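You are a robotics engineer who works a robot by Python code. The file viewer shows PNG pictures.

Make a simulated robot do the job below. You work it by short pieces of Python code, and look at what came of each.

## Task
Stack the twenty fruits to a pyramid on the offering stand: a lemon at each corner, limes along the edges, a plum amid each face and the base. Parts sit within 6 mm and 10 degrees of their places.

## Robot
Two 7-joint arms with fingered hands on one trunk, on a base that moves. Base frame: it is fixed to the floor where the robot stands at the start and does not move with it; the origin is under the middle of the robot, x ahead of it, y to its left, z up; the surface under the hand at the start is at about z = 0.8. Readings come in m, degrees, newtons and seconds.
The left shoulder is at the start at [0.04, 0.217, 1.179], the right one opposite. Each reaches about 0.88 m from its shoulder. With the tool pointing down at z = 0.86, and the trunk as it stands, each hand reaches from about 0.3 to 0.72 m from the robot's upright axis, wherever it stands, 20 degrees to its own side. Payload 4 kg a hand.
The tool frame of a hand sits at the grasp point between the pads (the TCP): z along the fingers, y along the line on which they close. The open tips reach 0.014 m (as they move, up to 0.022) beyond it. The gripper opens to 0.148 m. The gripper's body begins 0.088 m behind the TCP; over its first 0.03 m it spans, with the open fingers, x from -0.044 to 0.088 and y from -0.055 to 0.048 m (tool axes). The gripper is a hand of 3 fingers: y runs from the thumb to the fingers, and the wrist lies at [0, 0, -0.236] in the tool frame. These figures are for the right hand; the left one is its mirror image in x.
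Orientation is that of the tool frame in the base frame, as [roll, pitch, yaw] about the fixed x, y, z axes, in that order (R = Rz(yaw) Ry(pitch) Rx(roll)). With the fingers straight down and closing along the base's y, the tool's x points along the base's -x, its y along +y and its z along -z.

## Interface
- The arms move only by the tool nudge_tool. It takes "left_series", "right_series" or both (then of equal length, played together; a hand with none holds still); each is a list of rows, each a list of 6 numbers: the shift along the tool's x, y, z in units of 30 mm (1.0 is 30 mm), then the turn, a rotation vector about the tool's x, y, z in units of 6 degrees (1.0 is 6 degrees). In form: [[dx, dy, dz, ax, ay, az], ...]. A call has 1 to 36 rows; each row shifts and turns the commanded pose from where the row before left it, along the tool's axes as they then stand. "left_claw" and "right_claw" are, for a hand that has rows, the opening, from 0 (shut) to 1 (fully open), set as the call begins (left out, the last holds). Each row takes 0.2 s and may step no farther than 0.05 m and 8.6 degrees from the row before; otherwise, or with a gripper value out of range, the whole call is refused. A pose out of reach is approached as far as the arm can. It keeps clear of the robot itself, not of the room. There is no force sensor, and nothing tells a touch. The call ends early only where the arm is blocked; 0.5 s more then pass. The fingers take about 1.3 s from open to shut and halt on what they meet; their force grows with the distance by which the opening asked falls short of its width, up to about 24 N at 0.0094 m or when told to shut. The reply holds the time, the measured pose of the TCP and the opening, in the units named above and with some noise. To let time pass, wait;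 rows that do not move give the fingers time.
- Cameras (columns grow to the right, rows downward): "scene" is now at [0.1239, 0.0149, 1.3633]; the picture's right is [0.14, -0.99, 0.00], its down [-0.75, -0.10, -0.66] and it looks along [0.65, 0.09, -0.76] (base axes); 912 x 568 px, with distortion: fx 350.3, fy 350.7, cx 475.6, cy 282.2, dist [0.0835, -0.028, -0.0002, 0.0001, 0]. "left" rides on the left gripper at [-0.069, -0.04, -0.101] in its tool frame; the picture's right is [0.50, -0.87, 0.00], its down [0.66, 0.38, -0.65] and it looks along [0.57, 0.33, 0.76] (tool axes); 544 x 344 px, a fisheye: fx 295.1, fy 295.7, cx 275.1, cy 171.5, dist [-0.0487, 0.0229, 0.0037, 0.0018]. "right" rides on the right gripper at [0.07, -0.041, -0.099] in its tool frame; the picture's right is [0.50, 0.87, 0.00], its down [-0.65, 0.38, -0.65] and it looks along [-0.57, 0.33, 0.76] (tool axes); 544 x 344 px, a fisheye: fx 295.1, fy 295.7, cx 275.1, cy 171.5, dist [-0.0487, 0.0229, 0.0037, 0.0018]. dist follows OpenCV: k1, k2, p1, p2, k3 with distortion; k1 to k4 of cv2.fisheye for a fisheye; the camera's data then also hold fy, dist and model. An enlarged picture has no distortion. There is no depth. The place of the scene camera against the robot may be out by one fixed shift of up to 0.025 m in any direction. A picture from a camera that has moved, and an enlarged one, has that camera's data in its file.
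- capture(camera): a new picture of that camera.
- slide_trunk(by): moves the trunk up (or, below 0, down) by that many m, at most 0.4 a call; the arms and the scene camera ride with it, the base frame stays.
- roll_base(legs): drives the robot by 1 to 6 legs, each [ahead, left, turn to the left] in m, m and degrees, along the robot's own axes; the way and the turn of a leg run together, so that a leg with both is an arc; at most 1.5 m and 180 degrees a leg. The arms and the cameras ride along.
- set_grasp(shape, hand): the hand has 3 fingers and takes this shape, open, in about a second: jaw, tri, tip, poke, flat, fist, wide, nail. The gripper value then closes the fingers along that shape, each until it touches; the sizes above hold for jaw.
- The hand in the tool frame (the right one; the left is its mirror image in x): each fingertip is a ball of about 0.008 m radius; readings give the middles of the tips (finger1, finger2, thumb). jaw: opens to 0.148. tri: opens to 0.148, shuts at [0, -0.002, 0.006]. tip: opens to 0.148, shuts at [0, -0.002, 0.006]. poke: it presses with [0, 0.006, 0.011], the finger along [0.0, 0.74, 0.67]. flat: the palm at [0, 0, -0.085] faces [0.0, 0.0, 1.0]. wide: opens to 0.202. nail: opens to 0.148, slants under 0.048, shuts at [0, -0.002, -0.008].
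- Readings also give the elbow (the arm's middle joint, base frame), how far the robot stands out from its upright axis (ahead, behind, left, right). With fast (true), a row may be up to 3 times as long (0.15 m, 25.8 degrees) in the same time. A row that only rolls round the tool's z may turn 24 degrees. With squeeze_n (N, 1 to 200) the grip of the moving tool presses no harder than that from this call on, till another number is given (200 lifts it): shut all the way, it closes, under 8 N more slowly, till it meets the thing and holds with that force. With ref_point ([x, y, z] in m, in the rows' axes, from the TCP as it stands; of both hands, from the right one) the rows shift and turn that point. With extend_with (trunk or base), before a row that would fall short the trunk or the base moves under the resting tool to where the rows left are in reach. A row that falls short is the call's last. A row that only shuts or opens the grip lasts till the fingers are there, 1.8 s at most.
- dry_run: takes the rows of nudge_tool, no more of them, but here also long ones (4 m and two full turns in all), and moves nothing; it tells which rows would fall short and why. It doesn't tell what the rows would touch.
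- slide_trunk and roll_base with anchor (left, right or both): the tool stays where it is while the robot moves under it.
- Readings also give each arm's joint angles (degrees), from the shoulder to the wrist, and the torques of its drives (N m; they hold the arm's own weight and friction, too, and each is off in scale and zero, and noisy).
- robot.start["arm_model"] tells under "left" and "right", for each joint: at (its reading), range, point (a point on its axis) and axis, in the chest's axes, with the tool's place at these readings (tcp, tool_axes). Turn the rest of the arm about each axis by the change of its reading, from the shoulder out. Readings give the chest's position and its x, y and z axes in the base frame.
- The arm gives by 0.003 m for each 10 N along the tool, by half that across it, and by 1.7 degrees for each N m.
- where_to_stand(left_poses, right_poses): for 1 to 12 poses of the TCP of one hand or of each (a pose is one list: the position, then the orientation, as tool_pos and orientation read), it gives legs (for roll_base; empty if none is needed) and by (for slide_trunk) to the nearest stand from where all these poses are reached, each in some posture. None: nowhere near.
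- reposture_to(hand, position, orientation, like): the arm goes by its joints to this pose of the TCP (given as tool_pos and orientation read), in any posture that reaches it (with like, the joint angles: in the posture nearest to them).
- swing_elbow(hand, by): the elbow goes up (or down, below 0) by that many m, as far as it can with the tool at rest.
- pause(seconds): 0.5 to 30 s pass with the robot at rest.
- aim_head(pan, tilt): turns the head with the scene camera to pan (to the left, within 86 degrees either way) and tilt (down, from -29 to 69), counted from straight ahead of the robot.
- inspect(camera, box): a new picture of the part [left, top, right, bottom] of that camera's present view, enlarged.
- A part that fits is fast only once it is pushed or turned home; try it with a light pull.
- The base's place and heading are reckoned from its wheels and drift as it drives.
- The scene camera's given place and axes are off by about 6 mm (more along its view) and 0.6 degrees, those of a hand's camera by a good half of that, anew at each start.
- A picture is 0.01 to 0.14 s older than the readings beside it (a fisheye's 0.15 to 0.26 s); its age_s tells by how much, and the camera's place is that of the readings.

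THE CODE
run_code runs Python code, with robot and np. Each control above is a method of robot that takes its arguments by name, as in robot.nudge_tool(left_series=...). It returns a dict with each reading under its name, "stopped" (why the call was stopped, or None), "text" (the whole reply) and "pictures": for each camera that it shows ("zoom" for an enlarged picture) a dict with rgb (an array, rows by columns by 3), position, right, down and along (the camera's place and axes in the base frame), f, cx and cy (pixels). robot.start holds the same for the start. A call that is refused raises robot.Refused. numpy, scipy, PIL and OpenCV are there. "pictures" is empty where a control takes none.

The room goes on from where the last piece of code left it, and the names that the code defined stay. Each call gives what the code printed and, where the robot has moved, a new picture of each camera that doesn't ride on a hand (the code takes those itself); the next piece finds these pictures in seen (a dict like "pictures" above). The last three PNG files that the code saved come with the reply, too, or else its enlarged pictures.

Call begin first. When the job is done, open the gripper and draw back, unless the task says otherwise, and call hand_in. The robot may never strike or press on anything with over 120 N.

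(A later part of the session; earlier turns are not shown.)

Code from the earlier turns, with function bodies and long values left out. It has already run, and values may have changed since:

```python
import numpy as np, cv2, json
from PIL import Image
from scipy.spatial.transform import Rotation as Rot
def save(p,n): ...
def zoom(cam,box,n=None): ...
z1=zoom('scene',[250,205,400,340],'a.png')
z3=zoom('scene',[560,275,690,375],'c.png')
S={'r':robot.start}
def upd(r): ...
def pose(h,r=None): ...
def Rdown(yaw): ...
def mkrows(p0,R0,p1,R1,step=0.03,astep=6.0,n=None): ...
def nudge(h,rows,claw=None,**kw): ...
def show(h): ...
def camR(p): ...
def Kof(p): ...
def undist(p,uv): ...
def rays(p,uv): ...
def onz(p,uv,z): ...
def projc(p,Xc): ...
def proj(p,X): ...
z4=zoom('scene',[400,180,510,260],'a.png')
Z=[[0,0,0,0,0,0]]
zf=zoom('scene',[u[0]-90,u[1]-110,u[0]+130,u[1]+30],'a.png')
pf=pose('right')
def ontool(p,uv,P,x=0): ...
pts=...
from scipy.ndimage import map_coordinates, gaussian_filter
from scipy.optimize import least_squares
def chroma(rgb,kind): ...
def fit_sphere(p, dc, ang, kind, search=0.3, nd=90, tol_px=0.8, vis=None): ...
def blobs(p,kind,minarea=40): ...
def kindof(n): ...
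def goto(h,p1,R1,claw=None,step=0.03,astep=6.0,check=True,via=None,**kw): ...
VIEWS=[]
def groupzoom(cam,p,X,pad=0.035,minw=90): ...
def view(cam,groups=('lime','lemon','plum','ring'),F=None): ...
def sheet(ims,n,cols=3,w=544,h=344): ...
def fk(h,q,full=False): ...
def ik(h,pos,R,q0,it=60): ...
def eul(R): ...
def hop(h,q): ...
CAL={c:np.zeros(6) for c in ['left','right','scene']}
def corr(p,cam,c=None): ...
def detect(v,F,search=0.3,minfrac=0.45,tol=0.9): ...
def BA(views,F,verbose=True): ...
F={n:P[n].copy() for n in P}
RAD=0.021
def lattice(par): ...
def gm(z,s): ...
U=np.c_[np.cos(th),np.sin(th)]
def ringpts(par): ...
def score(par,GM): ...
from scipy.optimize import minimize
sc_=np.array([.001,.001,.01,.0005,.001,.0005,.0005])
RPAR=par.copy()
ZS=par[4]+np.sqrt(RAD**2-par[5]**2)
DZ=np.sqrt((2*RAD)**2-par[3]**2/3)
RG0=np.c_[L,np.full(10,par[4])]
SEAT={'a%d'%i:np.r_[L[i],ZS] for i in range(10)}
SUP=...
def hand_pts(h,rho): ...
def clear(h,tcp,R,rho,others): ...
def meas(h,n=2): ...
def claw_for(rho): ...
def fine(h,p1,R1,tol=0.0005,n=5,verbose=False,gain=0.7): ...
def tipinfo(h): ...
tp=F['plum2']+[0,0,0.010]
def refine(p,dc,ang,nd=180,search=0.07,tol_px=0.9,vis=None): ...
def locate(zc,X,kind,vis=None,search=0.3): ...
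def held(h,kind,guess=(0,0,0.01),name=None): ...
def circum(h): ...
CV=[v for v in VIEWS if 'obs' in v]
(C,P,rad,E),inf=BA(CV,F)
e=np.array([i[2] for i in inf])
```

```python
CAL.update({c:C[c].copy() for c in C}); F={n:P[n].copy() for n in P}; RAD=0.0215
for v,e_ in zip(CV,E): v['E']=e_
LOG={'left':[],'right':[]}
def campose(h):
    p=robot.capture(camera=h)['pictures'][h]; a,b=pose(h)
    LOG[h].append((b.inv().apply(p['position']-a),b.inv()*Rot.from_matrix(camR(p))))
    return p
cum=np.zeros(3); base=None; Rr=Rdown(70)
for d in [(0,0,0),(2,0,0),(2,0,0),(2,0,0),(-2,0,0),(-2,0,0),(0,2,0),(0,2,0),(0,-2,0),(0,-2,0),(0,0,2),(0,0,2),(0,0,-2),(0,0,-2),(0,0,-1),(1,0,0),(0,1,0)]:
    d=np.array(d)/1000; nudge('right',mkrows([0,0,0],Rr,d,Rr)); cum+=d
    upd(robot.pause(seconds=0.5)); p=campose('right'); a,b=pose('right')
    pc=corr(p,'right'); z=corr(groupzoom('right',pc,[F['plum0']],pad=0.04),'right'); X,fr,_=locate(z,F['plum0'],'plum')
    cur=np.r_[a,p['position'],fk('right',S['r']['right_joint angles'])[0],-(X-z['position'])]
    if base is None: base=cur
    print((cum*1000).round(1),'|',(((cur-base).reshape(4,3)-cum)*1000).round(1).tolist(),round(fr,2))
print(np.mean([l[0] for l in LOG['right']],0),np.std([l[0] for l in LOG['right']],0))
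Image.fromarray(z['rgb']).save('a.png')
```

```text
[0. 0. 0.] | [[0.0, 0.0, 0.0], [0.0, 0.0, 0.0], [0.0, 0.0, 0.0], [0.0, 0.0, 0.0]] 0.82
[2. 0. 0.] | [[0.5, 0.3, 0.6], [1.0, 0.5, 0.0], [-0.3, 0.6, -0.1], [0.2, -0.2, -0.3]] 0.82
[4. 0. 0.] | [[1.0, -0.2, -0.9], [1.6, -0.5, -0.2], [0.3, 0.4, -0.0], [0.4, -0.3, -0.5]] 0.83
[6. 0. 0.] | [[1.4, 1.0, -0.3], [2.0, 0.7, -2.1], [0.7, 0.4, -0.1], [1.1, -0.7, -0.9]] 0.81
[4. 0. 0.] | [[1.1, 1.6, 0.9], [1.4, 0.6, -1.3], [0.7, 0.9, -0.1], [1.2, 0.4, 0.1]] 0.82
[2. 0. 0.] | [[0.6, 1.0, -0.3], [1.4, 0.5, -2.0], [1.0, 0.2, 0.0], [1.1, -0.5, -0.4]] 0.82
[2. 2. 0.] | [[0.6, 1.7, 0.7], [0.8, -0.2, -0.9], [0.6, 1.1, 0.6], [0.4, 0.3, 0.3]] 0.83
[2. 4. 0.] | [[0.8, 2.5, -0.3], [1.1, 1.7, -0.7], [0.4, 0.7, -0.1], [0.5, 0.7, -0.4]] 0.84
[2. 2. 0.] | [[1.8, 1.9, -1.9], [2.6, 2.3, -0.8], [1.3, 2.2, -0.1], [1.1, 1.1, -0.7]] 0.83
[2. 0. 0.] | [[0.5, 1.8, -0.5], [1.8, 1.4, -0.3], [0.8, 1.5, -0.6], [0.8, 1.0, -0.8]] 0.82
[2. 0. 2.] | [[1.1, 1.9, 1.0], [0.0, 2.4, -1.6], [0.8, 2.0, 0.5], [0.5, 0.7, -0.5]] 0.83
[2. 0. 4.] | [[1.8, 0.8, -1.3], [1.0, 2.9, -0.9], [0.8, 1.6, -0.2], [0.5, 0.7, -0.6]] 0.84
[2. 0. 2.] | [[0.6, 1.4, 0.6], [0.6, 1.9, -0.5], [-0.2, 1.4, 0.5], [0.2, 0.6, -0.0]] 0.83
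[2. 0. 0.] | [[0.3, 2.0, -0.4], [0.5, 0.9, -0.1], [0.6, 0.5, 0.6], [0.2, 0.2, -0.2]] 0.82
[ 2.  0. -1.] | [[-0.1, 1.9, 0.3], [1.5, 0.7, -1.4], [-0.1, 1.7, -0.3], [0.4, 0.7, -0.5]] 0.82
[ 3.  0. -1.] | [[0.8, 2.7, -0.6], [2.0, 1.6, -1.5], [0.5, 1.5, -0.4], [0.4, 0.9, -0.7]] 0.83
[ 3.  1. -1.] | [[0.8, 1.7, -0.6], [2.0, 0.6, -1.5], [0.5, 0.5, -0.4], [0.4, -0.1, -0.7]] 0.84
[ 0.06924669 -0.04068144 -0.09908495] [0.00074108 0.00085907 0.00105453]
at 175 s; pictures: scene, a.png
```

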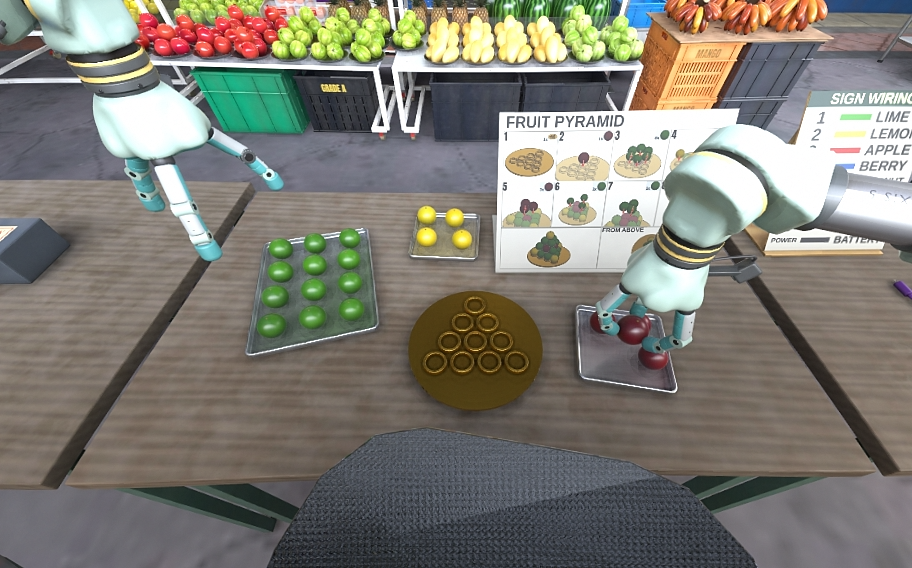

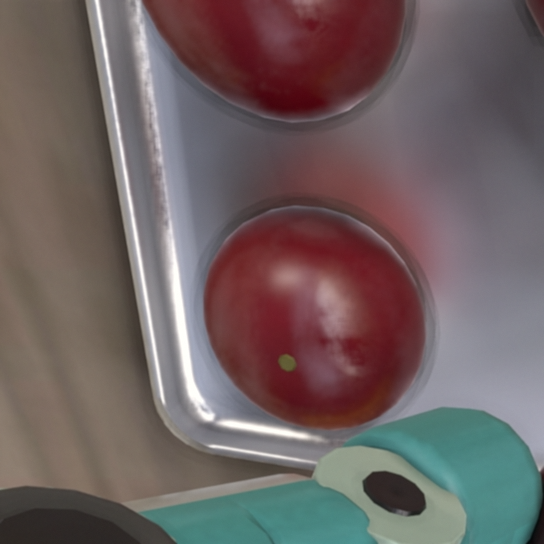

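```python
RV=[(corr(v['z']['ring'],v['cam'],CAL[v['cam']]+v['E'])) for v in CV if 'ring' in v['z']]
par=RPAR.copy()
for s_ in [1.5,0.8]:
    GM=[gm(z,s_) for z in RV]
    o=minimize(lambda x:score(par+x*sc_,GM),np.zeros(7),method='Powell'); par=par+o.x*sc_; print(o.fun,par.round(5),np.degrees(par[2]))
RPAR=par.copy()
def mkseats(zs=None):
    global SEAT,ZS,DZ,RG0
    L=lattice(RPAR); ZS=zs or RPAR[4]+np.sqrt(RAD**2-RPAR[5]**2); DZ=np.sqrt((2*RAD)**2-RPAR[3]**2/3)
    RG0=np.c_[L,np.full(10,RPAR[4])]
    SEAT={'a%d'%i:np.r_[L[i],ZS] for i in range(10)}
    for k,s in SUP.items(): SEAT[k]=np.mean([SEAT[i] for i in s],0)+[0,0,DZ]
mkseats(); print(ZS,DZ)
def orth(M): u,s,vt=np.linalg.svd(np.array(M,float)); return Rot.from_matrix(u@vt)
TC={'right':(np.array([0.0695,-0.0407,-0.0991]),Rot.concatenate([l[1] for l in LOG['right']]).mean()),
    'left':(np.array([-0.069,-0.040,-0.101]),orth(np.array([[0.5,-0.866,0],[0.655,0.378,-0.654],[0.567,0.327,0.756]]).T))}
print(TC['right'][1].as_matrix().T.round(4))
def observe(h):
    p=campose(h); a,b=pose(h)
    b2=Rot.from_matrix(camR(p))*TC[h][1].inv(); Rm=Rot.concatenate([b,b2]).mean()
    a2=p['position']-Rm.apply(TC[h][0])
    return (a+a2)/2,Rm,p
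EST={h:observe(h)[:2] for h in ['left','right']}
def blend(h,al,alr):
    a,b,p=observe(h); e,R=EST[h]
    dp=a-e; dr=(R.inv()*b).as_rotvec()
    if np.linalg.norm(dp)>0.004 or np.degrees(np.linalg.norm(dr))>1.5:
        print('  NOTE pose off by',(dp*1000).round(1),np.degrees(dr).round(1)); al=alr=1
    EST[h]=(e+al*dp,R*Rot.from_rotvec(alr*dr)); return dp
def move(h,p1,R1=None,claw=None,step=0.03,astep=7.0,via=None,check=True,**kw):
    p,R=EST[h]; R1=R if R1 is None else R1; rows=[]; p0=p
    for (pp,RR) in (via or [])+[(p1,R1)]:
        rows+=mkrows(p,R,pp,RR,step,astep); p,R=np.array(pp,float),RR
    nrow=len(rows)
    while rows:
        ch,rows=rows[:36],rows[36:]
        if check:
            t=robot.dry_run(**{h+'_series':ch})['text']
            if not t.startswith('every row is in reach'):
                EST[h]=observe(h)[:2]; print(t); raise RuntimeError('unreachable')
        r=nudge(h,ch,claw=claw,**kw); claw=None
        if r['stopped']: EST[h]=observe(h)[:2]; raise RuntimeError(r['stopped'])
    EST[h]=(p,R); upd(robot.pause(seconds=0.5))
    big=np.linalg.norm(p-p0)>0.05 or nrow>8
    return blend(h,0.7 if big else 0.35,0.5 if big else 0.3)
def camest(h,z):
    # picture z with the camera placed from the filtered pose
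    a,b=EST[h]; q=dict(z); q['position']=a+b.apply(TC[h][0]); q['right'],q['down'],q['along']=(b*TC[h][1]).as_matrix().T
    return corr(q,h)
def look(h,X,pad=0.036):
    p=camest(h,robot.capture(camera=h)['pictures'][h]); z=groupzoom(h,p,X,pad=pad)
    return None if z is None else camest(h,z)
def held(h,kind,guess=(0,0,0.01),name=None):
    a,b=EST[h]; X=a+b.apply(guess); zc=look(h,[X]); vis=zc['rgb'].copy()
    Xw,fr,_=locate(zc,X,kind,vis); zc['vis']=vis
    if name: Image.fromarray(vis).save(name)
    return b.inv().apply(Xw-a),fr,zc
g,fr,_=held('right','plum'); print(g*1000,fr)
Rp=Rdown(70)
print(move('right',SEAT['a5']-Rp.apply(g)+[0,0,0.07],Rp))
print(move('right',SEAT['a5']-Rp.apply(g)+[0,0,0.02],Rp,step=0.015))
g,fr,_=held('right','plum'); print(g*1000,fr)
def ringfix(h,free,name=None):
    z=look(h,RG0[free],pad=0.025); L=RG0[free]
    pts=np.concatenate([(L[:,None,:2]+r*U[None]).reshape(-1,2) for r in RPAR[5:7]]); pts=np.c_[pts,np.full(len(pts),RPAR[4])]
    d=np.zeros(3); Rc=camR(z)
    for s_ in [2.5,1.0]:
        G=gm(z,s_)
        def sc(x):
            c=(pts+x*0.001-z['position'])@Rc; c[:,2]=np.maximum(c[:,2],1e-3); u=c[:,:2]/c[:,2:]*z['f']+[z['cx'],z['cy']]
            return -map_coordinates(G,[u[:,1],u[:,0]],order=1,mode='constant',cval=0.1).mean()+0.002*(x**2).sum()
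        o=minimize(sc,d,method='Nelder-Mead',options={'initial_simplex':d+np.vstack([np.zeros(3),0.7*np.eye(3)]),'xatol':0.02,'fatol':1e-5}); d=o.x
    vis=z['rgb'].copy()
    for q in proj(z,pts+d*0.001):
        if abs(q).max()<3000: cv2.circle(vis,(int(round(q[0])),int(round(q[1]))),1,(0,0,255),-1)
    if name: Image.fromarray(vis).save(name)
    return d*0.001,-o.fun,vis
print(ringfix('right',list(range(10)),'a.png')[:2])
```

```text
-0.7266857729790563 [0.48517 0.07234 0.16445 0.04443 0.82949 0.01498 0.01918] 9.422571697455073
-0.7552043225232523 [0.48526 0.07247 0.16459 0.04446 0.82962 0.0151  0.01909] 9.43058125253946
0.8449245366396313 0.03449721457272874
[[ 0.4995  0.8663 -0.0012]
 [-0.6565  0.3777 -0.6529]
 [-0.5652  0.327   0.7574]]
[ 0.04598274 -0.8417914  10.26039885] 0.7611111111111111
[ 0.00105748 -0.000822   -0.00110471]
[-0.00145169  0.00064034  0.00179931]
[ 0.33534775 -0.97807696  9.70987152] 0.5388888888888889
(array([ 0.00064401,  0.00140133, -0.00120048]), np.float64(0.6761110896105176))
at 180 s; pictures: scene, a.png
```

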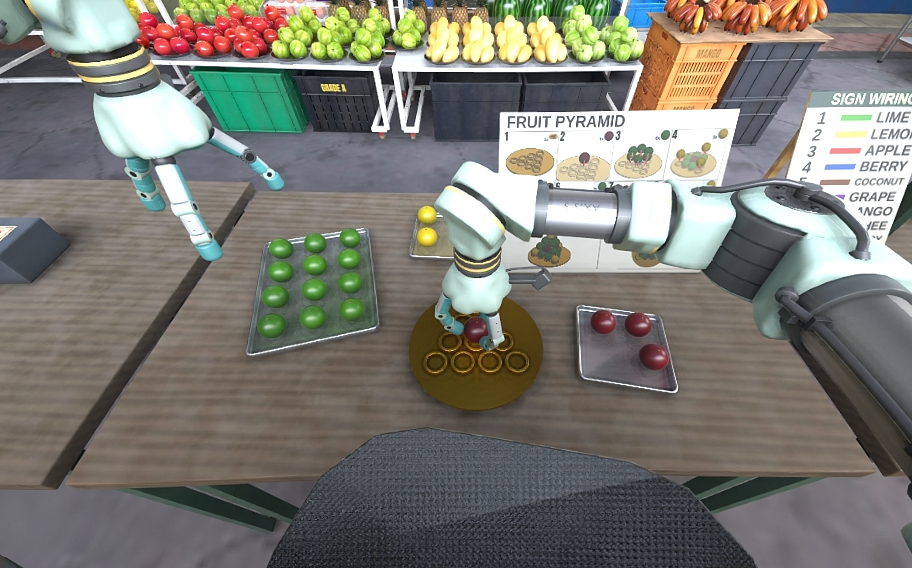

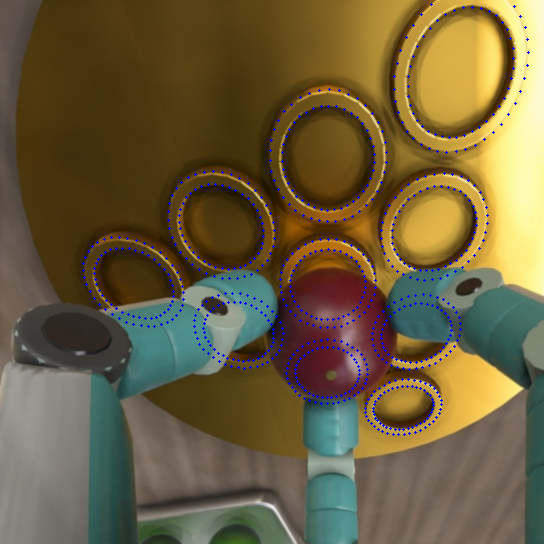

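```python
g=np.array([0.0002,-0.0009,0.010])
d=np.array([0.0006,0.0014,-0.0012])
move('right',SEAT['a5']+d-Rp.apply(g)+[0,0,0.006],Rp,step=0.006)
d,s,_=ringfix('right',list(range(10))); print(d*1000,s)
move('right',SEAT['a5']+d-Rp.apply(g)+[0,0,0.0008],Rp,step=0.003)
d,s,_=ringfix('right',list(range(10))); print(d*1000,s)
g1,fr,_=held('right','plum',name='a.png'); print(g1*1000,fr,(EST['right'][0]+EST['right'][1].apply(g1)-d-SEAT['a5'])*1000)
nudge('right',Z,claw=claw_for(0.033)); upd(robot.pause(seconds=0.7)); print(tipinfo('right'))
g2,fr,_=held('right','plum',name='b.png'); print(g2*1000,fr,(EST['right'][0]+EST['right'][1].apply(g2)-d-SEAT['a5'])*1000)
```

```text
[ 0.06514456  1.31243117 -1.14129333] 0.6735324121021713
[ 0.01545767  1.02884798 -1.41650055] 0.6691346101511167
[ 0.93263321 -1.31719584  8.97179499] 0.5055555555555555 [ 0.1695654  -0.66016707  2.78346278]
('rho', array([32.2, 31.5, 32.6]), 'z', array([6.3, 5.5, 5.6]), 'w', 0.0512)
[ 1.08803288 -1.54141514  8.05295039] 0.6111111111111112 [ 0.32740792 -0.88327838  3.70216069]
at 185 s; pictures: scene, a.png, b.png
```

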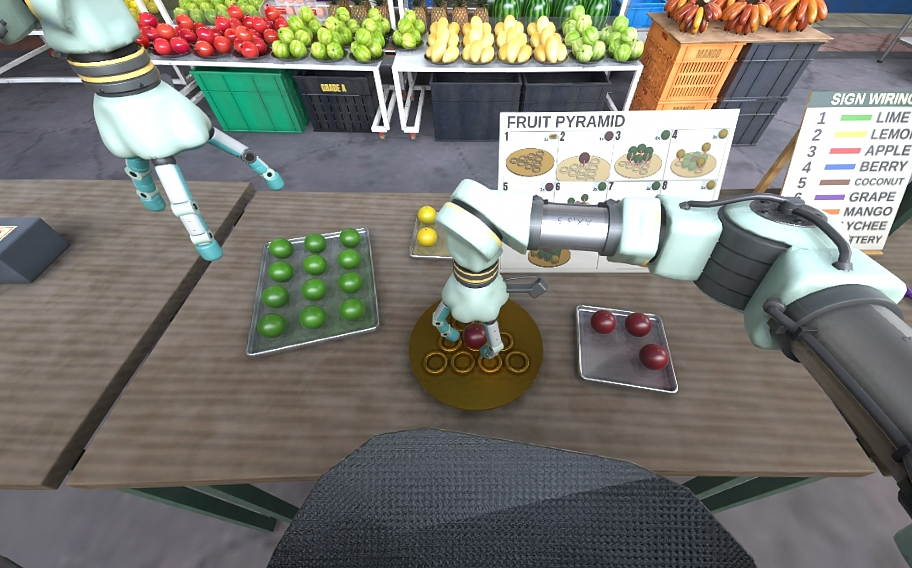

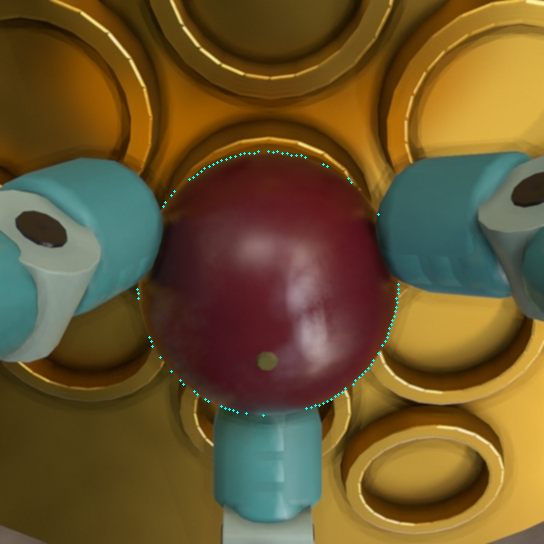

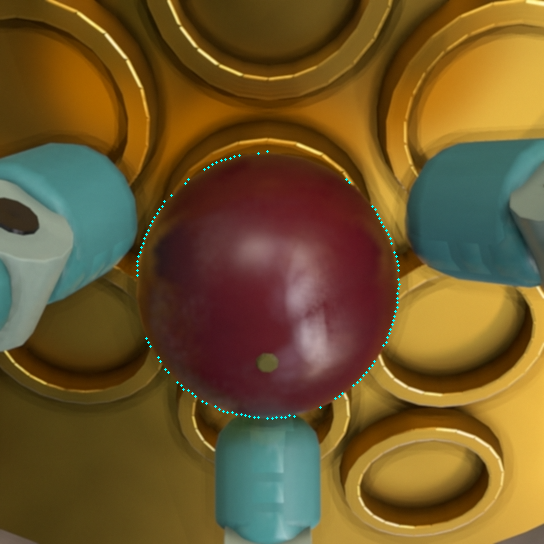

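```python
move('right',EST['right'][0]+[0,0,0.03],step=0.01)
PLACED={'a5':'plum'}; del F['plum2']
def sight(h,X,kind):
    z=look(h,[X],pad=0.036) if h!='scene' else corr(groupzoom('scene',corr(robot.capture(camera='scene')['pictures']['scene'],'scene'),[X],pad=0.05),'scene')
    vis=z['rgb'].copy(); Xw,fr,d=locate(z,X,kind,vis); return Xw,fr,z['position'],d,vis
def triang(obs):
    A=np.zeros((3,3));b=np.zeros(3)
    for o,d in obs: M=np.eye(3)-np.outer(d,d); A+=M;b+=M@o
    return np.linalg.solve(A,b)
obs=[];ims=[]
X0=SEAT['a5']+[0,0,0.003]
move('right',EST['right'][0]+[0,0,0.03],claw=1.0)
for pos,yaw in [((0.485,0.05,0.92),70),((0.47,0.06,0.92),10),((0.51,0.06,0.92),130),((0.46,-0.05,0.93),50)]:
    move('right',pos,Rdown(yaw)); Xw,fr,o,d,vis=sight('right',X0,'plum'); dd,s,_=ringfix('right',[0,1,2,3,4,6,7,8,9]); print(Xw.round(4),round(fr,2),(dd*1000).round(1),round(s,2)); obs.append((o,d)); ims.append(vis)
print(triang(obs),SEAT['a5'])
move('right',(0.42,-0.28,1.0),Rdown(60))
Xw,fr,o,d,vis=sight('scene',X0,'plum'); print(Xw,fr,triang(obs+[(o,d)]))
Image.fromarray(vis).save('a.png')
```

```text
[0.4857 0.0717 0.8468] 0.69 [ 0.8 -0.8 -0. ] 0.96
[0.4837 0.0722 0.8477] 0.69 [-0.   0.4 -1.8] 0.97
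[0.4861 0.0736 0.8475] 0.64 [0.1 1.3 0.1] 0.79
[0.4847 0.07   0.8487] 0.73 [ 0.5  0.7 -0.8] 0.87
[0.485191   0.07346482 0.84498275] [0.48525672 0.0724693  0.84492454]
[0.47937256 0.07200903 0.855085  ] 0.85 [0.48523689 0.0732061  0.84532787]
at 203 s; pictures: scene, a.png
```

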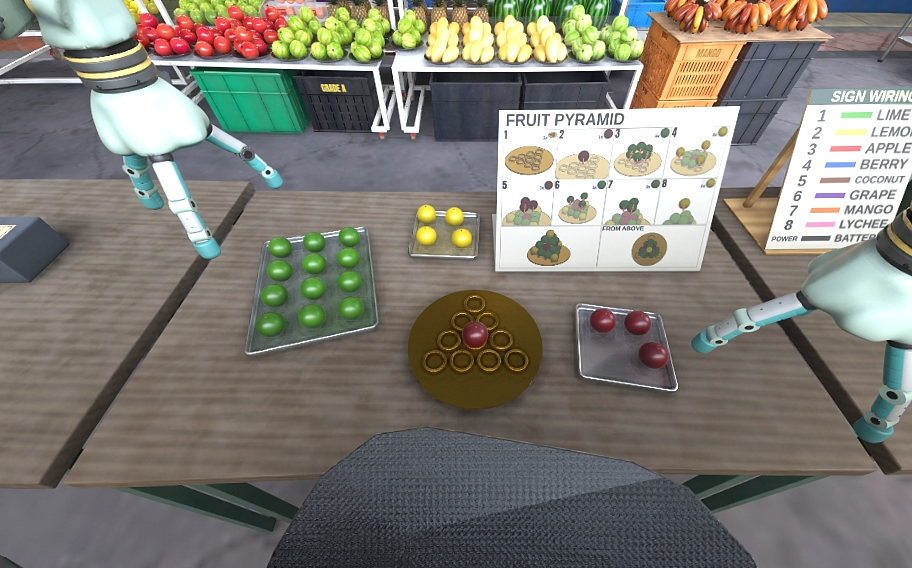

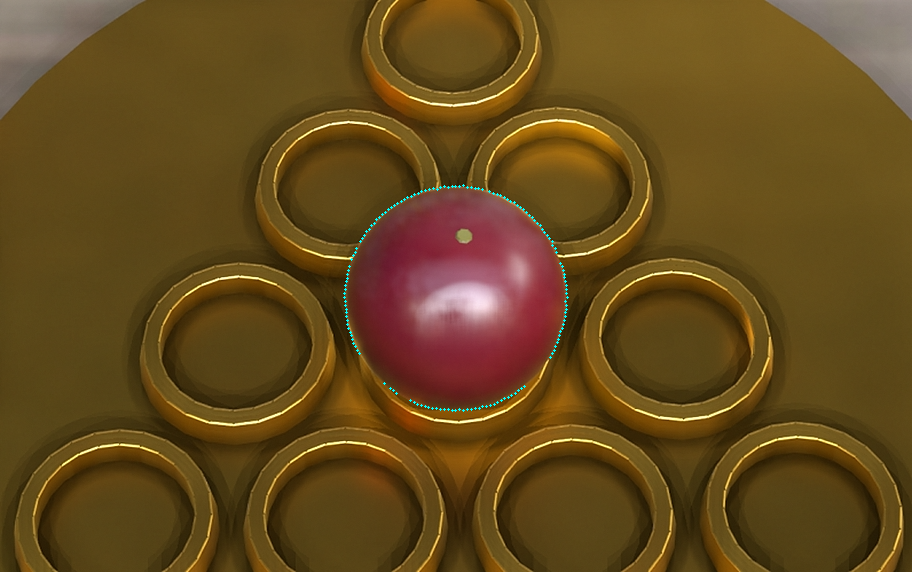

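```python
def BA2(views,F):
    names=list(F); cams=['left','right','scene']; nv=len(views)
    x0=np.r_[np.concatenate([CAL[c] for c in cams]),np.concatenate([F[n] for n in names]),np.zeros(6*nv)]
    def unpack(x): return {c:x[6*i:6*i+6] for i,c in enumerate(cams)},{n:x[18+3*i:21+3*i] for i,n in enumerate(names)},x[18+3*len(names):].reshape(nv,6)
    Rs=[camR(v['raw']) for v in views]
    def res(x,info=False):
        C,P,E=unpack(x); out=[];inf=[]
        for i,v in enumerate(views):
            c=C[v['cam']]+E[i]; R=Rs[i]; pos=v['raw']['position']+R@c[:3]; R2=R@Rot.from_rotvec(c[3:]).as_matrix()
            for n,d,a,fr in v['obs']:
                X=(P[n]-pos)@R2; dist=np.linalg.norm(X); e=(X/dist-d)*dist
                out+=list(np.arcsinh(e/0.0004)*2); inf.append((v['cam'],n,np.linalg.norm(e)*1000,np.sin(a)*dist*1000))
        if info: return inf
        out+=list((E/np.array([0.0006]*3+[0.002]*3)).ravel())
        zz=np.array([P[n][2] for n in names]); out+=list((zz-zz.mean())/0.0002)
        for c in cams: out+=list(C[c]/(np.array([0.004]*3+[0.008]*3) if c!='scene' else np.array([0.02]*3+[0.012]*3)))
        return np.array(out)
    s=least_squares(res,x0,x_scale=0.001,max_nfev=40)
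    cov=np.linalg.inv(s.jac.T@s.jac); print('sd',(np.sqrt(np.diag(cov))[:21]*1000).round(2))
    return unpack(s.x),res(s.x,True)
(C2,P2,E2),inf=BA2(CV,P)
for c in C2: print(c,(C2[c][:3]*1000).round(1),np.degrees(C2[c][3:]).round(2))
for cam in ['left','right','scene']:
  print(cam,[(k,np.percentile([i[3] for i in inf if kindof(i[1])==k and i[0]==cam],[20,50,80]).round(2)) for k in ['lime','lemon','plum']])
print(np.mean([P2[n]-P[n] for n in P],0)*1000,np.mean([P2[n][2] for n in P]))
```

```text
sd [0.28 1.85 2.13 0.75 0.94 0.94 0.44 1.87 2.15 1.   1.1  1.14 0.89 1.95
 2.21 1.58 1.77 1.57 0.33 0.32 2.82]
left [-0.4 -0.2  0.5] [ 0.13  0.01 -0.04]
right [-0.1  6.   3. ] [ 0.25 -0.16 -0.09]
scene [-15.3   6.3  10.6] [-0.18  0.01 -0.7 ]
left [('lime', array([21.13, 21.32, 21.48])), ('lemon', array([21.66, 21.77, 21.9 ])), ('plum', array([21.58, 21.67, 21.76]))]
right [('lime', array([21.04, 21.26, 21.43])), ('lemon', array([21.44, 21.48, 21.78])), ('plum', array([21.17, 21.29, 21.53]))]
scene [('lime', array([21.36, 21.47, 21.78])), ('lemon', array([21.87, 21.88, 21.9 ])), ('plum', array([21.5 , 21.54, 21.79]))]
[-0.00226208  0.03566056 -0.85877169] 0.8247882144323617
at 203 s; pictures: none, as the robot has not moved
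```

```python
for k,v in pts.items(): print(k,(ontool(corr(zf,'scene',C2['scene']),[v],pf)[0]*1000).round(1))
def Rlean(yaw,laz,tilt):
    # wrist leans toward base azimuth laz by tilt degrees
    ax=np.array([-np.sin(np.radians(laz)),np.cos(np.radians(laz)),0])
    return Rot.from_rotvec(ax*np.radians(tilt))*Rdown(yaw)
RAD=0.0219
F={n:P2[n].copy() for n in P2 if n!='plum2'}
CAL.update({c:C2[c].copy() for c in C2})
n2=len(VIEWS)
def tview(h,pos,R):
    move(h,pos,R); v=view(h,groups=('lime','lemon','plum'),F=F)
    a,b=EST[h]; v['raw']=dict(v['raw']); v['raw']['position']=a+b.apply(TC[h][0]); v['raw']['right'],v['raw']['down'],v['raw']['along']=(b*TC[h][1]).as_matrix().T
for pos,R in [((0.52,-0.26,0.93),Rlean(60,270,25)),((0.53,-0.19,0.95),Rlean(60,90,25)),((0.46,-0.20,0.93),Rlean(0,200,25)),((0.52,-0.18,0.95),Rlean(0,30,25)),((0.56,-0.22,0.94),Rlean(100,130,25)),((0.56,-0.26,0.93),Rlean(100,310,25))]:
    try: tview('right',pos,R)
    except RuntimeError as e: print(e)
move('right',(0.42,-0.28,1.0),Rdown(60))
sheet([v['raw']['rgb'] for v in VIEWS[n2:]],'a.png')
n3=len(VIEWS)
for pos,R in [((0.58,0.47,0.94),Rlean(120,90,25)),((0.58,0.41,0.96),Rlean(120,270,25)),((0.52,0.42,0.94),Rlean(190,160,25)),((0.54,0.38,0.96),Rlean(190,340,20)),((0.62,0.42,0.96),Rlean(60,210,30)),((0.60,0.42,0.95),Rlean(60,30,15))]:
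    try: tview('left',pos,R)
    except RuntimeError as e: print(e)
move('left',(0.5,0.42,1.0),Rdown(100))
sheet([v['raw']['rgb'] for v in VIEWS[n3:]],'b.png')
```

```text
tipend [  0.  -25.2  14.1]
tipin [  0.  -21.5   9.6]
tipbot [  0.  -33.8  16.6]
back1 [  0.  -40.6  12.5]
back2 [  0.  -45.9  -1. ]
in1 [  0.  -22.3   4.9]
in2 [  0.  -29.5  -7.8]
DIP [  0.  -39.1 -13. ]
PIP [  0.  -57.5 -42.8]
DIPback [  0.  -46.5  -8.4]
PIPback [  0.  -66.4 -39.3]
base [  0. -37. -83.]
at 253 s; pictures: scene, a.png, b.png
```

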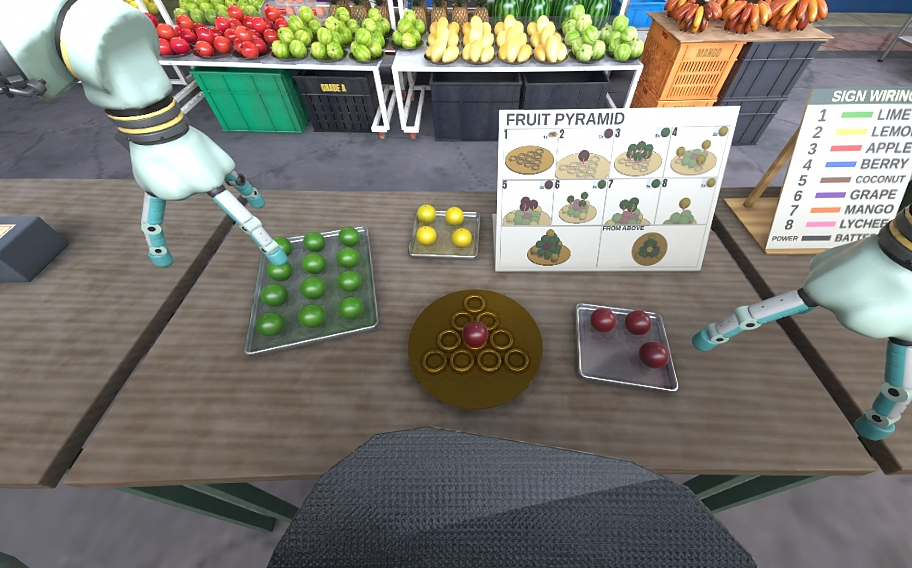

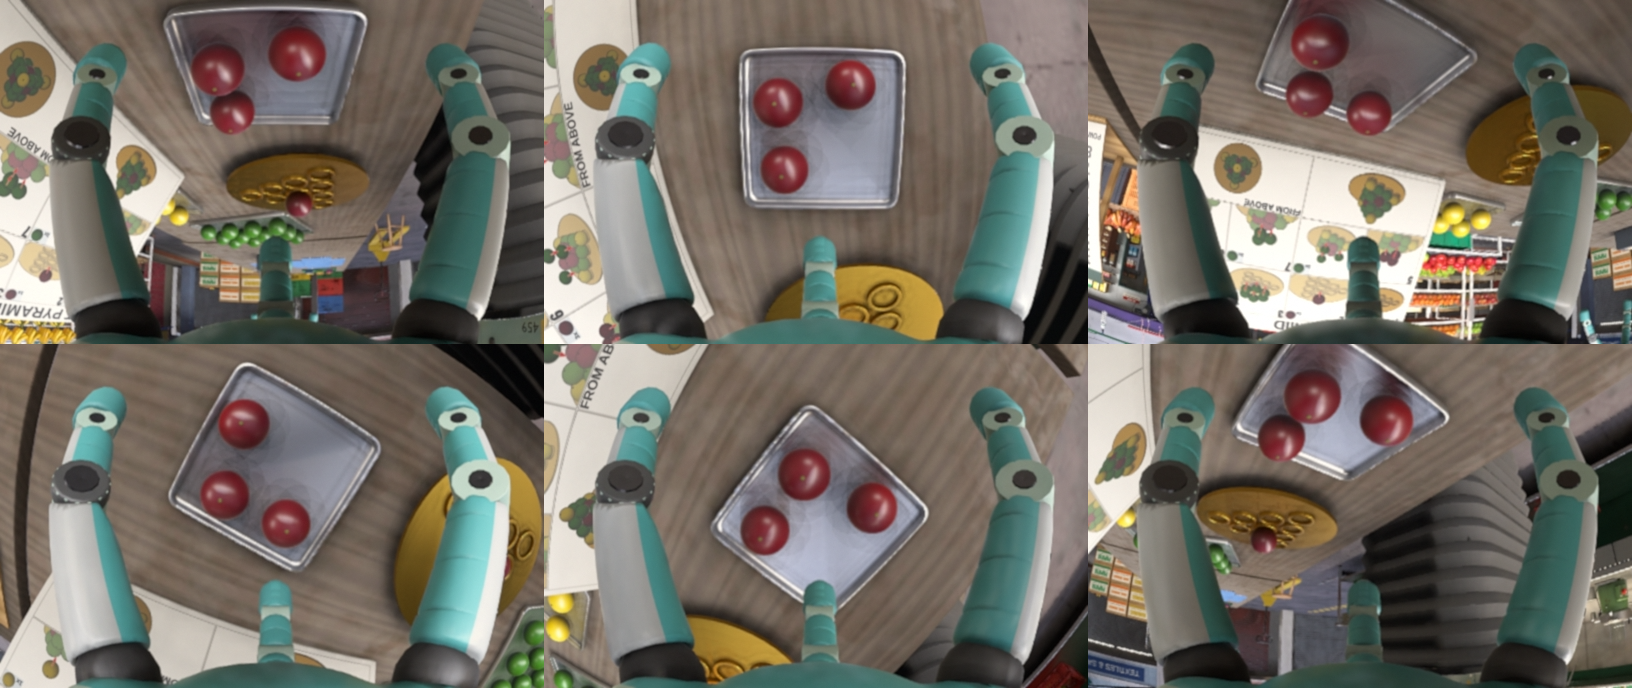

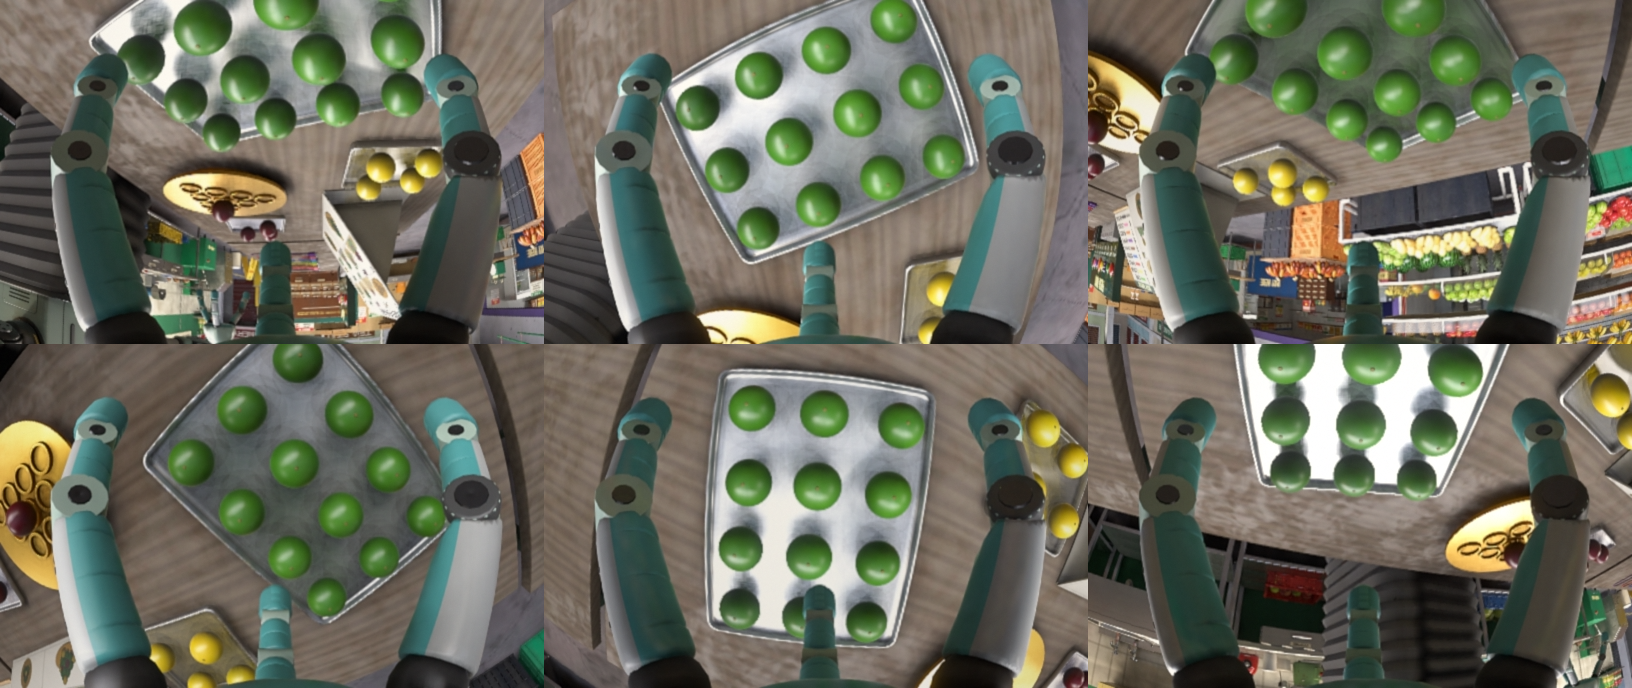

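```python
for v in VIEWS[n2:]:
    for k,z in v['z'].items():
        for key in ['position','right','down','along']: z[key]=v['raw'][key]
    detect(v,F,search=0.3); o2=[]
    for n,d,a,fr in v['obs']:
        try: f=refine(v['z'][kindof(n)],d,a,search=0.1,tol_px=0.6)
        except Exception: f=None
        if f and f[2]>0.5: o2.append((n,f[0],f[1],f[2]))
    v['obs']=o2; print(len(o2),end=' ')
CV=[v for v in VIEWS if 'obs' in v]
(C3,P3,E3),inf=BA2(CV,P2)
for c in C3: print(c,(C3[c][:3]*1000).round(1),np.degrees(C3[c][3:]).round(2))
print(np.mean([P3[n]-P2[n] for n in P],0)*1000,np.mean([P3[n][2] for n in P]), np.percentile([i[2] for i in inf],[50,90,100]))
print((E3[:,:3]*1000).round(1).T)
CAL.update({c:C3[c].copy() for c in C3}); F={n:P3[n].copy() for n in P3 if n!='plum2'}
for v,e_ in zip(CV,E3): v['E']=e_
RV=[(corr(v['z']['ring'],v['cam'],CAL[v['cam']]+v['E'])) for v in CV if 'ring' in v['z']]
par=RPAR.copy(); par[4]+=np.mean([P3[n][2]-P[n][2] for n in P])
for s_ in [1.5,0.8]:
    GM=[gm(z,s_) for z in RV]
    o=minimize(lambda x:score(par+x*sc_,GM),np.zeros(7),method='Powell'); par=par+o.x*sc_; print(o.fun,par.round(5),np.degrees(par[2]))
RPAR=par.copy(); RAD=0.022; mkseats(); print(ZS,DZ)
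for h in LOG: print(h,len(LOG[h]),np.mean([l[0] for l in LOG[h]],0)*1000,np.degrees((TC[h][1].inv()*Rot.concatenate([l[1] for l in LOG[h]]).mean()).as_rotvec()))
```

```text
10 3 8 8 8 6 16 13 16 14 16 12 sd [0.21 0.34 0.4  0.58 0.68 0.68 0.31 0.4  0.49 0.71 0.75 0.78 0.8  0.68
 0.67 1.54 1.66 1.48 0.23 0.22 0.47]
left [-0.3  0.7 -0.7] [ 0.14  0.02 -0.06]
right [-0.   6.8  1.4] [ 0.22 -0.18 -0.07]
scene [-15.3   5.9   9. ] [-0.14  0.01 -0.7 ]
[0.10182382 0.17157232 1.34475982] 0.8261329742492796 [0.14623766 0.35752966 1.62686488]
[[ 0.1 -0.8  1.2 -0.8 -0.8  0.3  0.4  0.1 -0.5  0.3  0.1  0.2  0.2 -0.1
  -0.1 -0.3 -0.3 -0.1  0.8 -0.3  0.3 -0.3  0.8 -0.   0.2  0.  -0.6 -0.
  -0.4  0.1  0.1 -0.2 -0.1  0.6]
 [-0.2  0.1  0.2 -0.8  0.7  0.2 -0.1 -0.3  0.2 -0.6  0.  -0.2 -0.1  0.2
   0.   0.3  0.5 -0.   0.9  0.1 -0.6  0.5 -0.1  0.   0.1  0.3  0.1 -0.3
   0.3  0.  -0.8 -0.4 -0.2  0.2]
 [-0.1  0.1  0.8  0.3 -0.6 -0.1  0.7  0.3 -0.1  0.   0.2 -0.7  0.3  0.1
  -0.1 -0.4 -0.2  0.7 -0.5 -0.2 -0.2  0.3 -0.4 -0.5 -0.4  0.  -0.  -0.2
   1.2  0.3 -0.1  0.1 -0.4 -0.4]]
-0.7234869259990603 [0.48512 0.07243 0.16394 0.04452 0.82979 0.01501 0.01922] 9.393019725677544
-0.756741687973122 [0.4852  0.07255 0.16413 0.04454 0.82992 0.01512 0.01912] 9.404204194173944
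0.8459028328455339 0.03570241038938736
left 8 [ -68.40296193  -38.82882943 -100.24354923] [ 0.01702679 -0.02703977  0.01161286]
right 36 [ 69.18733226 -40.79613948 -99.20733527] [-0.01057031 -0.007286   -0.02525212]
at 253 s; pictures: none, as the robot has not moved
```

```python
def hand_pts(h,rho):
    pts=[];rs=[]
    for az in np.radians([30,150,270]):
        ch=np.array([(rho,.006),(rho+.0085,-.0145),(rho+.027,-.044),(.04,-.086)])
        for a,b in zip(ch[:-1],ch[1:]):
            for t in np.linspace(0,1,6)[:-1]:
                q=a+(b-a)*t; pts.append([q[0]*np.cos(az),q[0]*np.sin(az),q[1]]); rs.append(.009)
    return np.array(pts),np.array(rs)
ORDER=['a5','a7','a8','a4','a6','a1','a2','a9','a0','a3','bL','bR','bN','bF','bNL','bNR','cF','cNL','cNR','top']
HP={r:hand_pts('left',r) for r in [0.028,0.0315,0.035]}
def clr(X,R,dl,others,rhos=(0.028,0.0315)):
    if len(others)==0: return 1.
    tcp=X-R.apply([0,0,0.006+dl]); O=np.array(others); m=1
    for r in rhos:
        pts,rs=HP[r]; Y=tcp+R.apply(pts)
        m=min(m,(np.linalg.norm(Y[:,None]-O[None],axis=2)-rs[:,None]-RAD).min())
    return m
for i,s in enumerate(ORDER[1:],1):
    oth=[SEAT[k] for k in ORDER[:i]]; line=[]
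    for tilt in [0,10,15,20,25,30]:
        best=max((clr(SEAT[s]+[0,0,0.001],Rlean(y,la,tilt),0.006,oth),y,la) for y in range(0,120,10) for la in (range(9,369,30) if tilt else [0]))
        line.append('%d:%.1f(y%d,l%d)'%(tilt,best[0]*1000,best[1],best[2]))
    print(s,' '.join(line))
```

```text
a7 0:8.3(y10,l0) 10:9.8(y10,l39) 15:10.7(y10,l39) 20:11.6(y10,l39) 25:12.6(y10,l39) 30:13.7(y10,l39)
a8 0:-6.9(y100,l0) 10:-4.4(y100,l309) 15:-2.7(y100,l309) 20:-0.9(y100,l309) 25:1.1(y100,l309) 30:3.1(y100,l309)
a4 0:-6.9(y100,l0) 10:-4.4(y40,l129) 15:-2.7(y40,l129) 20:-0.9(y40,l129) 25:1.1(y40,l129) 30:3.1(y40,l129)
a6 0:-6.9(y40,l0) 10:-4.4(y40,l249) 15:-2.7(y40,l249) 20:-0.9(y40,l249) 25:1.1(y40,l249) 30:3.1(y40,l249)
a1 0:-6.9(y100,l0) 10:-4.4(y100,l189) 15:-2.7(y100,l189) 20:-0.9(y100,l189) 25:1.1(y100,l189) 30:3.1(y100,l189)
a2 0:-6.9(y100,l0) 10:-5.4(y100,l219) 15:-5.0(y100,l219) 20:-3.5(y30,l219) 25:-1.1(y30,l219) 30:0.4(y110,l219)
a9 0:-6.9(y100,l0) 10:-4.4(y40,l9) 15:-2.7(y40,l9) 20:-0.9(y40,l9) 25:1.1(y40,l9) 30:3.1(y40,l9)
a0 0:-6.9(y100,l0) 10:-4.4(y40,l129) 15:-2.7(y40,l129) 20:-0.9(y40,l129) 25:1.1(y40,l129) 30:3.1(y40,l129)
a3 0:-6.9(y40,l0) 10:-4.4(y40,l249) 15:-2.7(y40,l249) 20:-0.9(y40,l249) 25:1.1(y40,l249) 30:3.1(y40,l249)
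bL 0:16.7(y50,l0) 10:16.0(y40,l39) 15:14.4(y40,l39) 20:12.7(y40,l39) 25:10.8(y40,l39) 30:9.2(y30,l9)
bR 0:8.3(y10,l0) 10:9.8(y10,l249) 15:9.4(y10,l219) 20:9.1(y10,l219) 25:7.9(y10,l339) 30:6.8(y30,l249)
bN 0:-6.9(y100,l0) 10:-4.4(y100,l189) 15:-2.7(y100,l189) 20:-0.9(y100,l189) 25:1.1(y100,l189) 30:3.1(y100,l189)
bF 0:-6.9(y40,l0) 10:-4.4(y40,l9) 15:-2.7(y40,l9) 20:-0.9(y40,l9) 25:1.1(y40,l9) 30:3.1(y40,l9)
bNL 0:-6.9(y40,l0) 10:-4.4(y40,l129) 15:-2.7(y40,l129) 20:-0.9(y40,l129) 25:1.1(y40,l129) 30:3.1(y40,l129)
bNR 0:-6.9(y40,l0) 10:-4.4(y40,l249) 15:-2.7(y40,l249) 20:-0.9(y40,l249) 25:1.1(y40,l249) 30:3.1(y40,l249)
cF 0:16.7(y50,l0) 10:17.0(y40,l9) 15:15.8(y40,l9) 20:14.7(y40,l9) 25:13.6(y40,l9) 30:12.5(y40,l9)
cNL 0:8.3(y10,l0) 10:9.8(y10,l129) 15:9.4(y10,l99) 20:9.1(y10,l99) 25:7.9(y10,l99) 30:6.8(y30,l129)
cNR 0:-6.9(y40,l0) 10:-4.4(y40,l249) 15:-2.7(y40,l249) 20:-0.9(y40,l249) 25:1.1(y40,l249) 30:3.1(y40,l249)
top 0:19.4(y40,l0) 10:17.0(y40,l129) 15:15.8(y40,l249) 20:14.7(y40,l129) 25:13.6(y40,l249) 30:12.5(y40,l249)
at 253 s; pictures: none, as the robot has not moved
```

```python
def updTC():
    for h in LOG:
        if len(LOG[h])>=8:
            nom=np.array([-0.069,-0.040,-0.101]) if h=='left' else np.array([0.07,-0.041,-0.099])
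            P_=np.unique(np.round([l[0] for l in LOG[h]],4),axis=0)
            TC[h]=(np.clip(P_.mean(0),nom-0.0005,nom+0.0005),TC[h][1])
updTC(); print(TC['left'][0],TC['right'][0])
def finger_world(h):
    a,b=EST[h]; t=np.array(S['r'][h+'_fingertips']); rho=np.hypot(t[:,0],t[:,1]).mean()
    pts,rs=hand_pts(h,rho)
    if rho>0.045: return np.zeros((0,3)),np.zeros(0)
    return a+b.apply(pts),rs+0.004
def edges(z,X,occ,occr,nd=120,win=0.0022,A=None):
    # silhouette samples of sphere X: outward normals (world), measured radial offsets
    if A is None: A=np.stack([gaussian_filter(np.sqrt(z['rgb'][...,i].astype(float)),0.8) for i in range(3)])
    H,W_=A.shape[1:]; o=z['position']; Rc=camR(z); v=X-o; D=np.linalg.norm(v); dc=v/D; ang=np.arcsin(RAD/D)
    e1=np.cross(dc,[0.3,0.8,0.1]);e1/=np.linalg.norm(e1);e2=np.cross(dc,e1)
    th=np.linspace(0,2*np.pi,nd,endpoint=False); Uu=np.cos(th)[:,None]*e1+np.sin(th)[:,None]*e2
    ray=np.cos(ang)*dc+np.sin(ang)*Uu; N=np.cos(ang)*Uu-np.sin(ang)*dc; Pp=X+RAD*N; tl=D*np.cos(ang)
    ok=np.ones(nd,bool)
    if len(occ):
        w=np.array(occ)-o; t=ray@w.T; dd=np.sqrt(np.maximum((w**2).sum(1)[None]-t**2,0))
        ok&=~((dd<np.array(occr)[None])&(t<tl+0.004)).any(1)
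    off=np.linspace(-win,win,45); Q=Pp[:,None]+off[None,:,None]*N[:,None]
    c=(Q-o)@Rc; ok&=(c[...,2]>0.02).all(1); c[...,2]=np.maximum(c[...,2],0.02); uv=c[...,:2]/c[...,2:]*z['f']+[z['cx'],z['cy']]
    ok&=(uv[...,0]>1).all(1)&(uv[...,0]<W_-2).all(1)&(uv[...,1]>1).all(1)&(uv[...,1]<H-2).all(1)
    V=np.stack([map_coordinates(A[i],[uv[...,1],uv[...,0]],order=1,mode='nearest') for i in range(3)])
    G=np.linalg.norm(np.gradient(V,axis=2),axis=0)/np.maximum(np.linalg.norm(uv[:,1]-uv[:,0],axis=1),1e-6)[:,None]; G[:,:2]=0;G[:,-2:]=0
    k=G.argmax(1); gs=G[np.arange(nd),k]; ok&=(gs>0.22)&(k>2)&(k<42)
    return N[ok],off[k][ok],np.minimum(gs[ok],0.8)/0.8,uv[np.arange(nd),k][ok]
def solve(N,r,w,prior,d0=np.zeros(3),sb=0.00015):
    # translation d and radius bias from radial offsets
    Aa=np.c_[N,np.ones(len(N))]; x=np.zeros(4); W0=np.diag(1/np.r_[prior,sb]**2) if np.ndim(prior)==1 else np.block([[prior,np.zeros((3,1))],[np.zeros((1,3)),np.array([[1/sb**2]])]])
    for it in range(12):
        e=r-Aa@x; sc=max(0.00025,0.0012*0.7**it); ww=w/(1+(e/sc)**2)**2/0.0008**2
        Hh=Aa.T@(Aa*ww[:,None])+W0; x=np.linalg.solve(Hh,Aa.T@(ww*r)+W0@np.r_[-d0,-0.00015])
    e=r-Aa@x; return x[:3],x[3],np.abs(e)<0.0004,np.sqrt(np.diag(np.linalg.inv(Hh)))[:3]
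def track(shots,allX,fing,prior=np.full(3,0.0015),draw=True):
    # shots: list of (z,[X..]); common translation of these spheres
    d=np.zeros(3); As=[np.stack([gaussian_filter(np.sqrt(z['rgb'][...,i].astype(float)),0.8) for i in range(3)]) for z,_ in shots]
    for win in [0.003,0.0015]:
        Ns=[];rs=[];ws=[];uvs=[];ids=[]
        for j,(z,Xs) in enumerate(shots):
            for X in Xs:
                occ=[Y+d for Y in allX if np.linalg.norm(Y-X)>0.005]; occr=[RAD+0.001]*len(occ)+list(fing[1]); occ=occ+list(fing[0])
                N,r,w,uv=edges(z,X+d,occ,occr,win=win,A=As[j]); Ns.append(N);rs.append(r);ws.append(w);uvs.append(uv);ids+=[j]*len(r)
        N=np.vstack(Ns);r=np.concatenate(rs);w=np.concatenate(ws);uv=np.vstack(uvs);ids=np.array(ids)
        if len(r)<8: return d,0,0,np.full(3,9.),[z['rgb'] for z,_ in shots]
        dd,b,inl,sd=solve(N,r,w,prior,d); d=d+dd
    ims=[]
    for j,(z,_) in enumerate(shots):
        vis=z['rgb'].copy()
        for q,ok in zip(uv[ids==j],inl[ids==j]): cv2.circle(vis,(int(round(q[0])),int(round(q[1]))),1,(0,255,255) if ok else (255,0,255),-1)
        ims.append(vis)
    return d,int(inl.sum()),b,sd,ims
def Rplace(nbaz,tilt,k,h):
    # finger k (0,1,2) points to base azimuth nbaz; wrist leans opposite
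    faz=[30,150,270][k]; yaw=nbaz-(180-faz)
    return Rlean(yaw,nbaz+180,tilt),yaw
def dry(h,poses):
    p,R=EST[h]; rows=[]
    for pp,RR in poses:
        n=int(max(1,np.ceil(np.degrees((R.inv()*RR).magnitude())/60))); rows+=mkrows(p,R,pp,RR,n=n); p,R=np.array(pp,float),RR
    return robot.dry_run(**{h+'_series':rows})['text'].split('\n')[0]
for s,nbaz in [('a8',129),('a6',69),('a3',69),('bNR',69),('a9',189),('bF',189),('a0',309),('a2',9),('a7',249),('a4',279)]:
    for k in [1,2]:
        R,yaw=Rplace(nbaz,28,k,'left'); yaw=(yaw+110)%360-110
        t=dry('left',[((0.5,0.25,1.0),Rdown((yaw+100)/2)),(SEAT[s]-R.apply([0,0,0.09]),R),(SEAT[s]-R.apply([0,0,0.012]),R)])
        print(s,k,yaw,t[:170])
```

```text
[-0.0685 -0.0395 -0.1005] [ 0.0695     -0.04075    -0.09920294]
a8 1 99 every row is in reach
a8 2 219 every row is in reach
a6 1 39 every row is in reach
a6 2 159 every row is in reach
a3 1 39 every row is in reach
a3 2 159 every row is in reach
bNR 1 39 every row is in reach
bNR 2 159 every row is in reach
a9 1 159 every row is in reach
a9 2 -81 left hand would fall short: row 4, 5 (row 4: joint 7 at its end (1 is at the shoulder); short by 0.013 m and 6.0 degrees; another posture of the arm reaches the last pose
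bF 1 159 every row is in reach
bF 2 -81 every row is in reach
a0 1 -81 left hand would fall short: row 4 (row 4: joint 4 at its end (1 is at the shoulder); short by 0.029 m and 18.0 degrees; another posture of the arm reaches the last pose; 
a0 2 39 left hand would fall short: row 2 (row 2: joint 4 at its end (1 is at the shoulder); short by 0.019 m and 5.0 degrees; another posture of the arm reaches the last pose; w
a2 1 -21 every row is in reach
a2 2 99 every row is in reach
a7 1 219 every row is in reach
a7 2 -21 every row is in reach
a4 1 249 every row is in reach
a4 2 9 every row is in reach
at 253 s; pictures: scene
```

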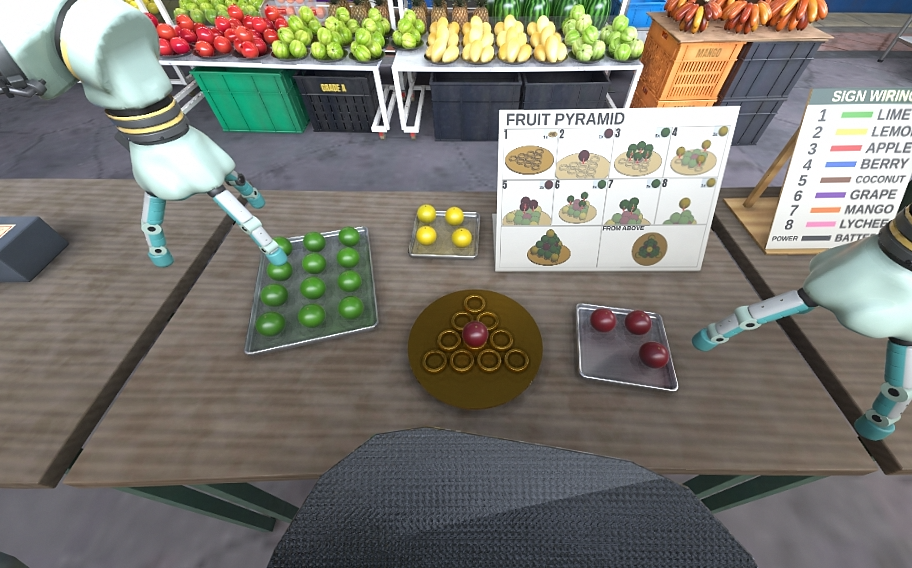

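```python
def vcam(v,k): return corr(v['z'][k],v['cam'],CAL[v['cam']]+v['E'])
z1c=corr(z1,'scene'); z3c=corr(z3,'scene'); z4c=corr(z4,'scene')
ims=[]
for zr,col in [(0.812,(255,0,0)),(0.818,(0,255,0)),(0.824,(0,0,255))]:
    print(zr,onz(z1c,[(197,527),(712,425),(655,48),(255,113)],zr).round(4).tolist())
vs=[v for v in CV if v['cam']=='left' and 'lime' in v['z']]
for v in [vs[i] for i in [6,7,-5,-2]]:
    z=vcam(v,'lime'); vis=z['rgb'].copy()
    for zr,col in [(0.812,(255,0,0)),(0.818,(0,255,0)),(0.824,(0,0,255))]:
        Q=onz(z1c,[(197,532),(714,428),(659,47),(253,113)],zr)
        for i in range(4):
            for q in proj(z,np.linspace(Q[i],Q[(i+1)%4],40)):
                if abs(q).max()<3000: cv2.circle(vis,(int(q[0]),int(q[1])),1,col,-1)
    ims.append(vis)
sheet(ims,'a.png',cols=2,w=700,h=700)
```

```text
0.812 [[0.4162, 0.4511, 0.812], [0.5021, 0.2517, 0.812], [0.7551, 0.3658, 0.812], [0.6679, 0.5605, 0.812]]
0.818 [[0.4129, 0.4464, 0.818], [0.4979, 0.2492, 0.818], [0.748, 0.3621, 0.818], [0.6618, 0.5546, 0.818]]
0.824 [[0.4097, 0.4417, 0.824], [0.4937, 0.2468, 0.824], [0.741, 0.3584, 0.824], [0.6558, 0.5487, 0.824]]
at 253 s; pictures: a.png
```

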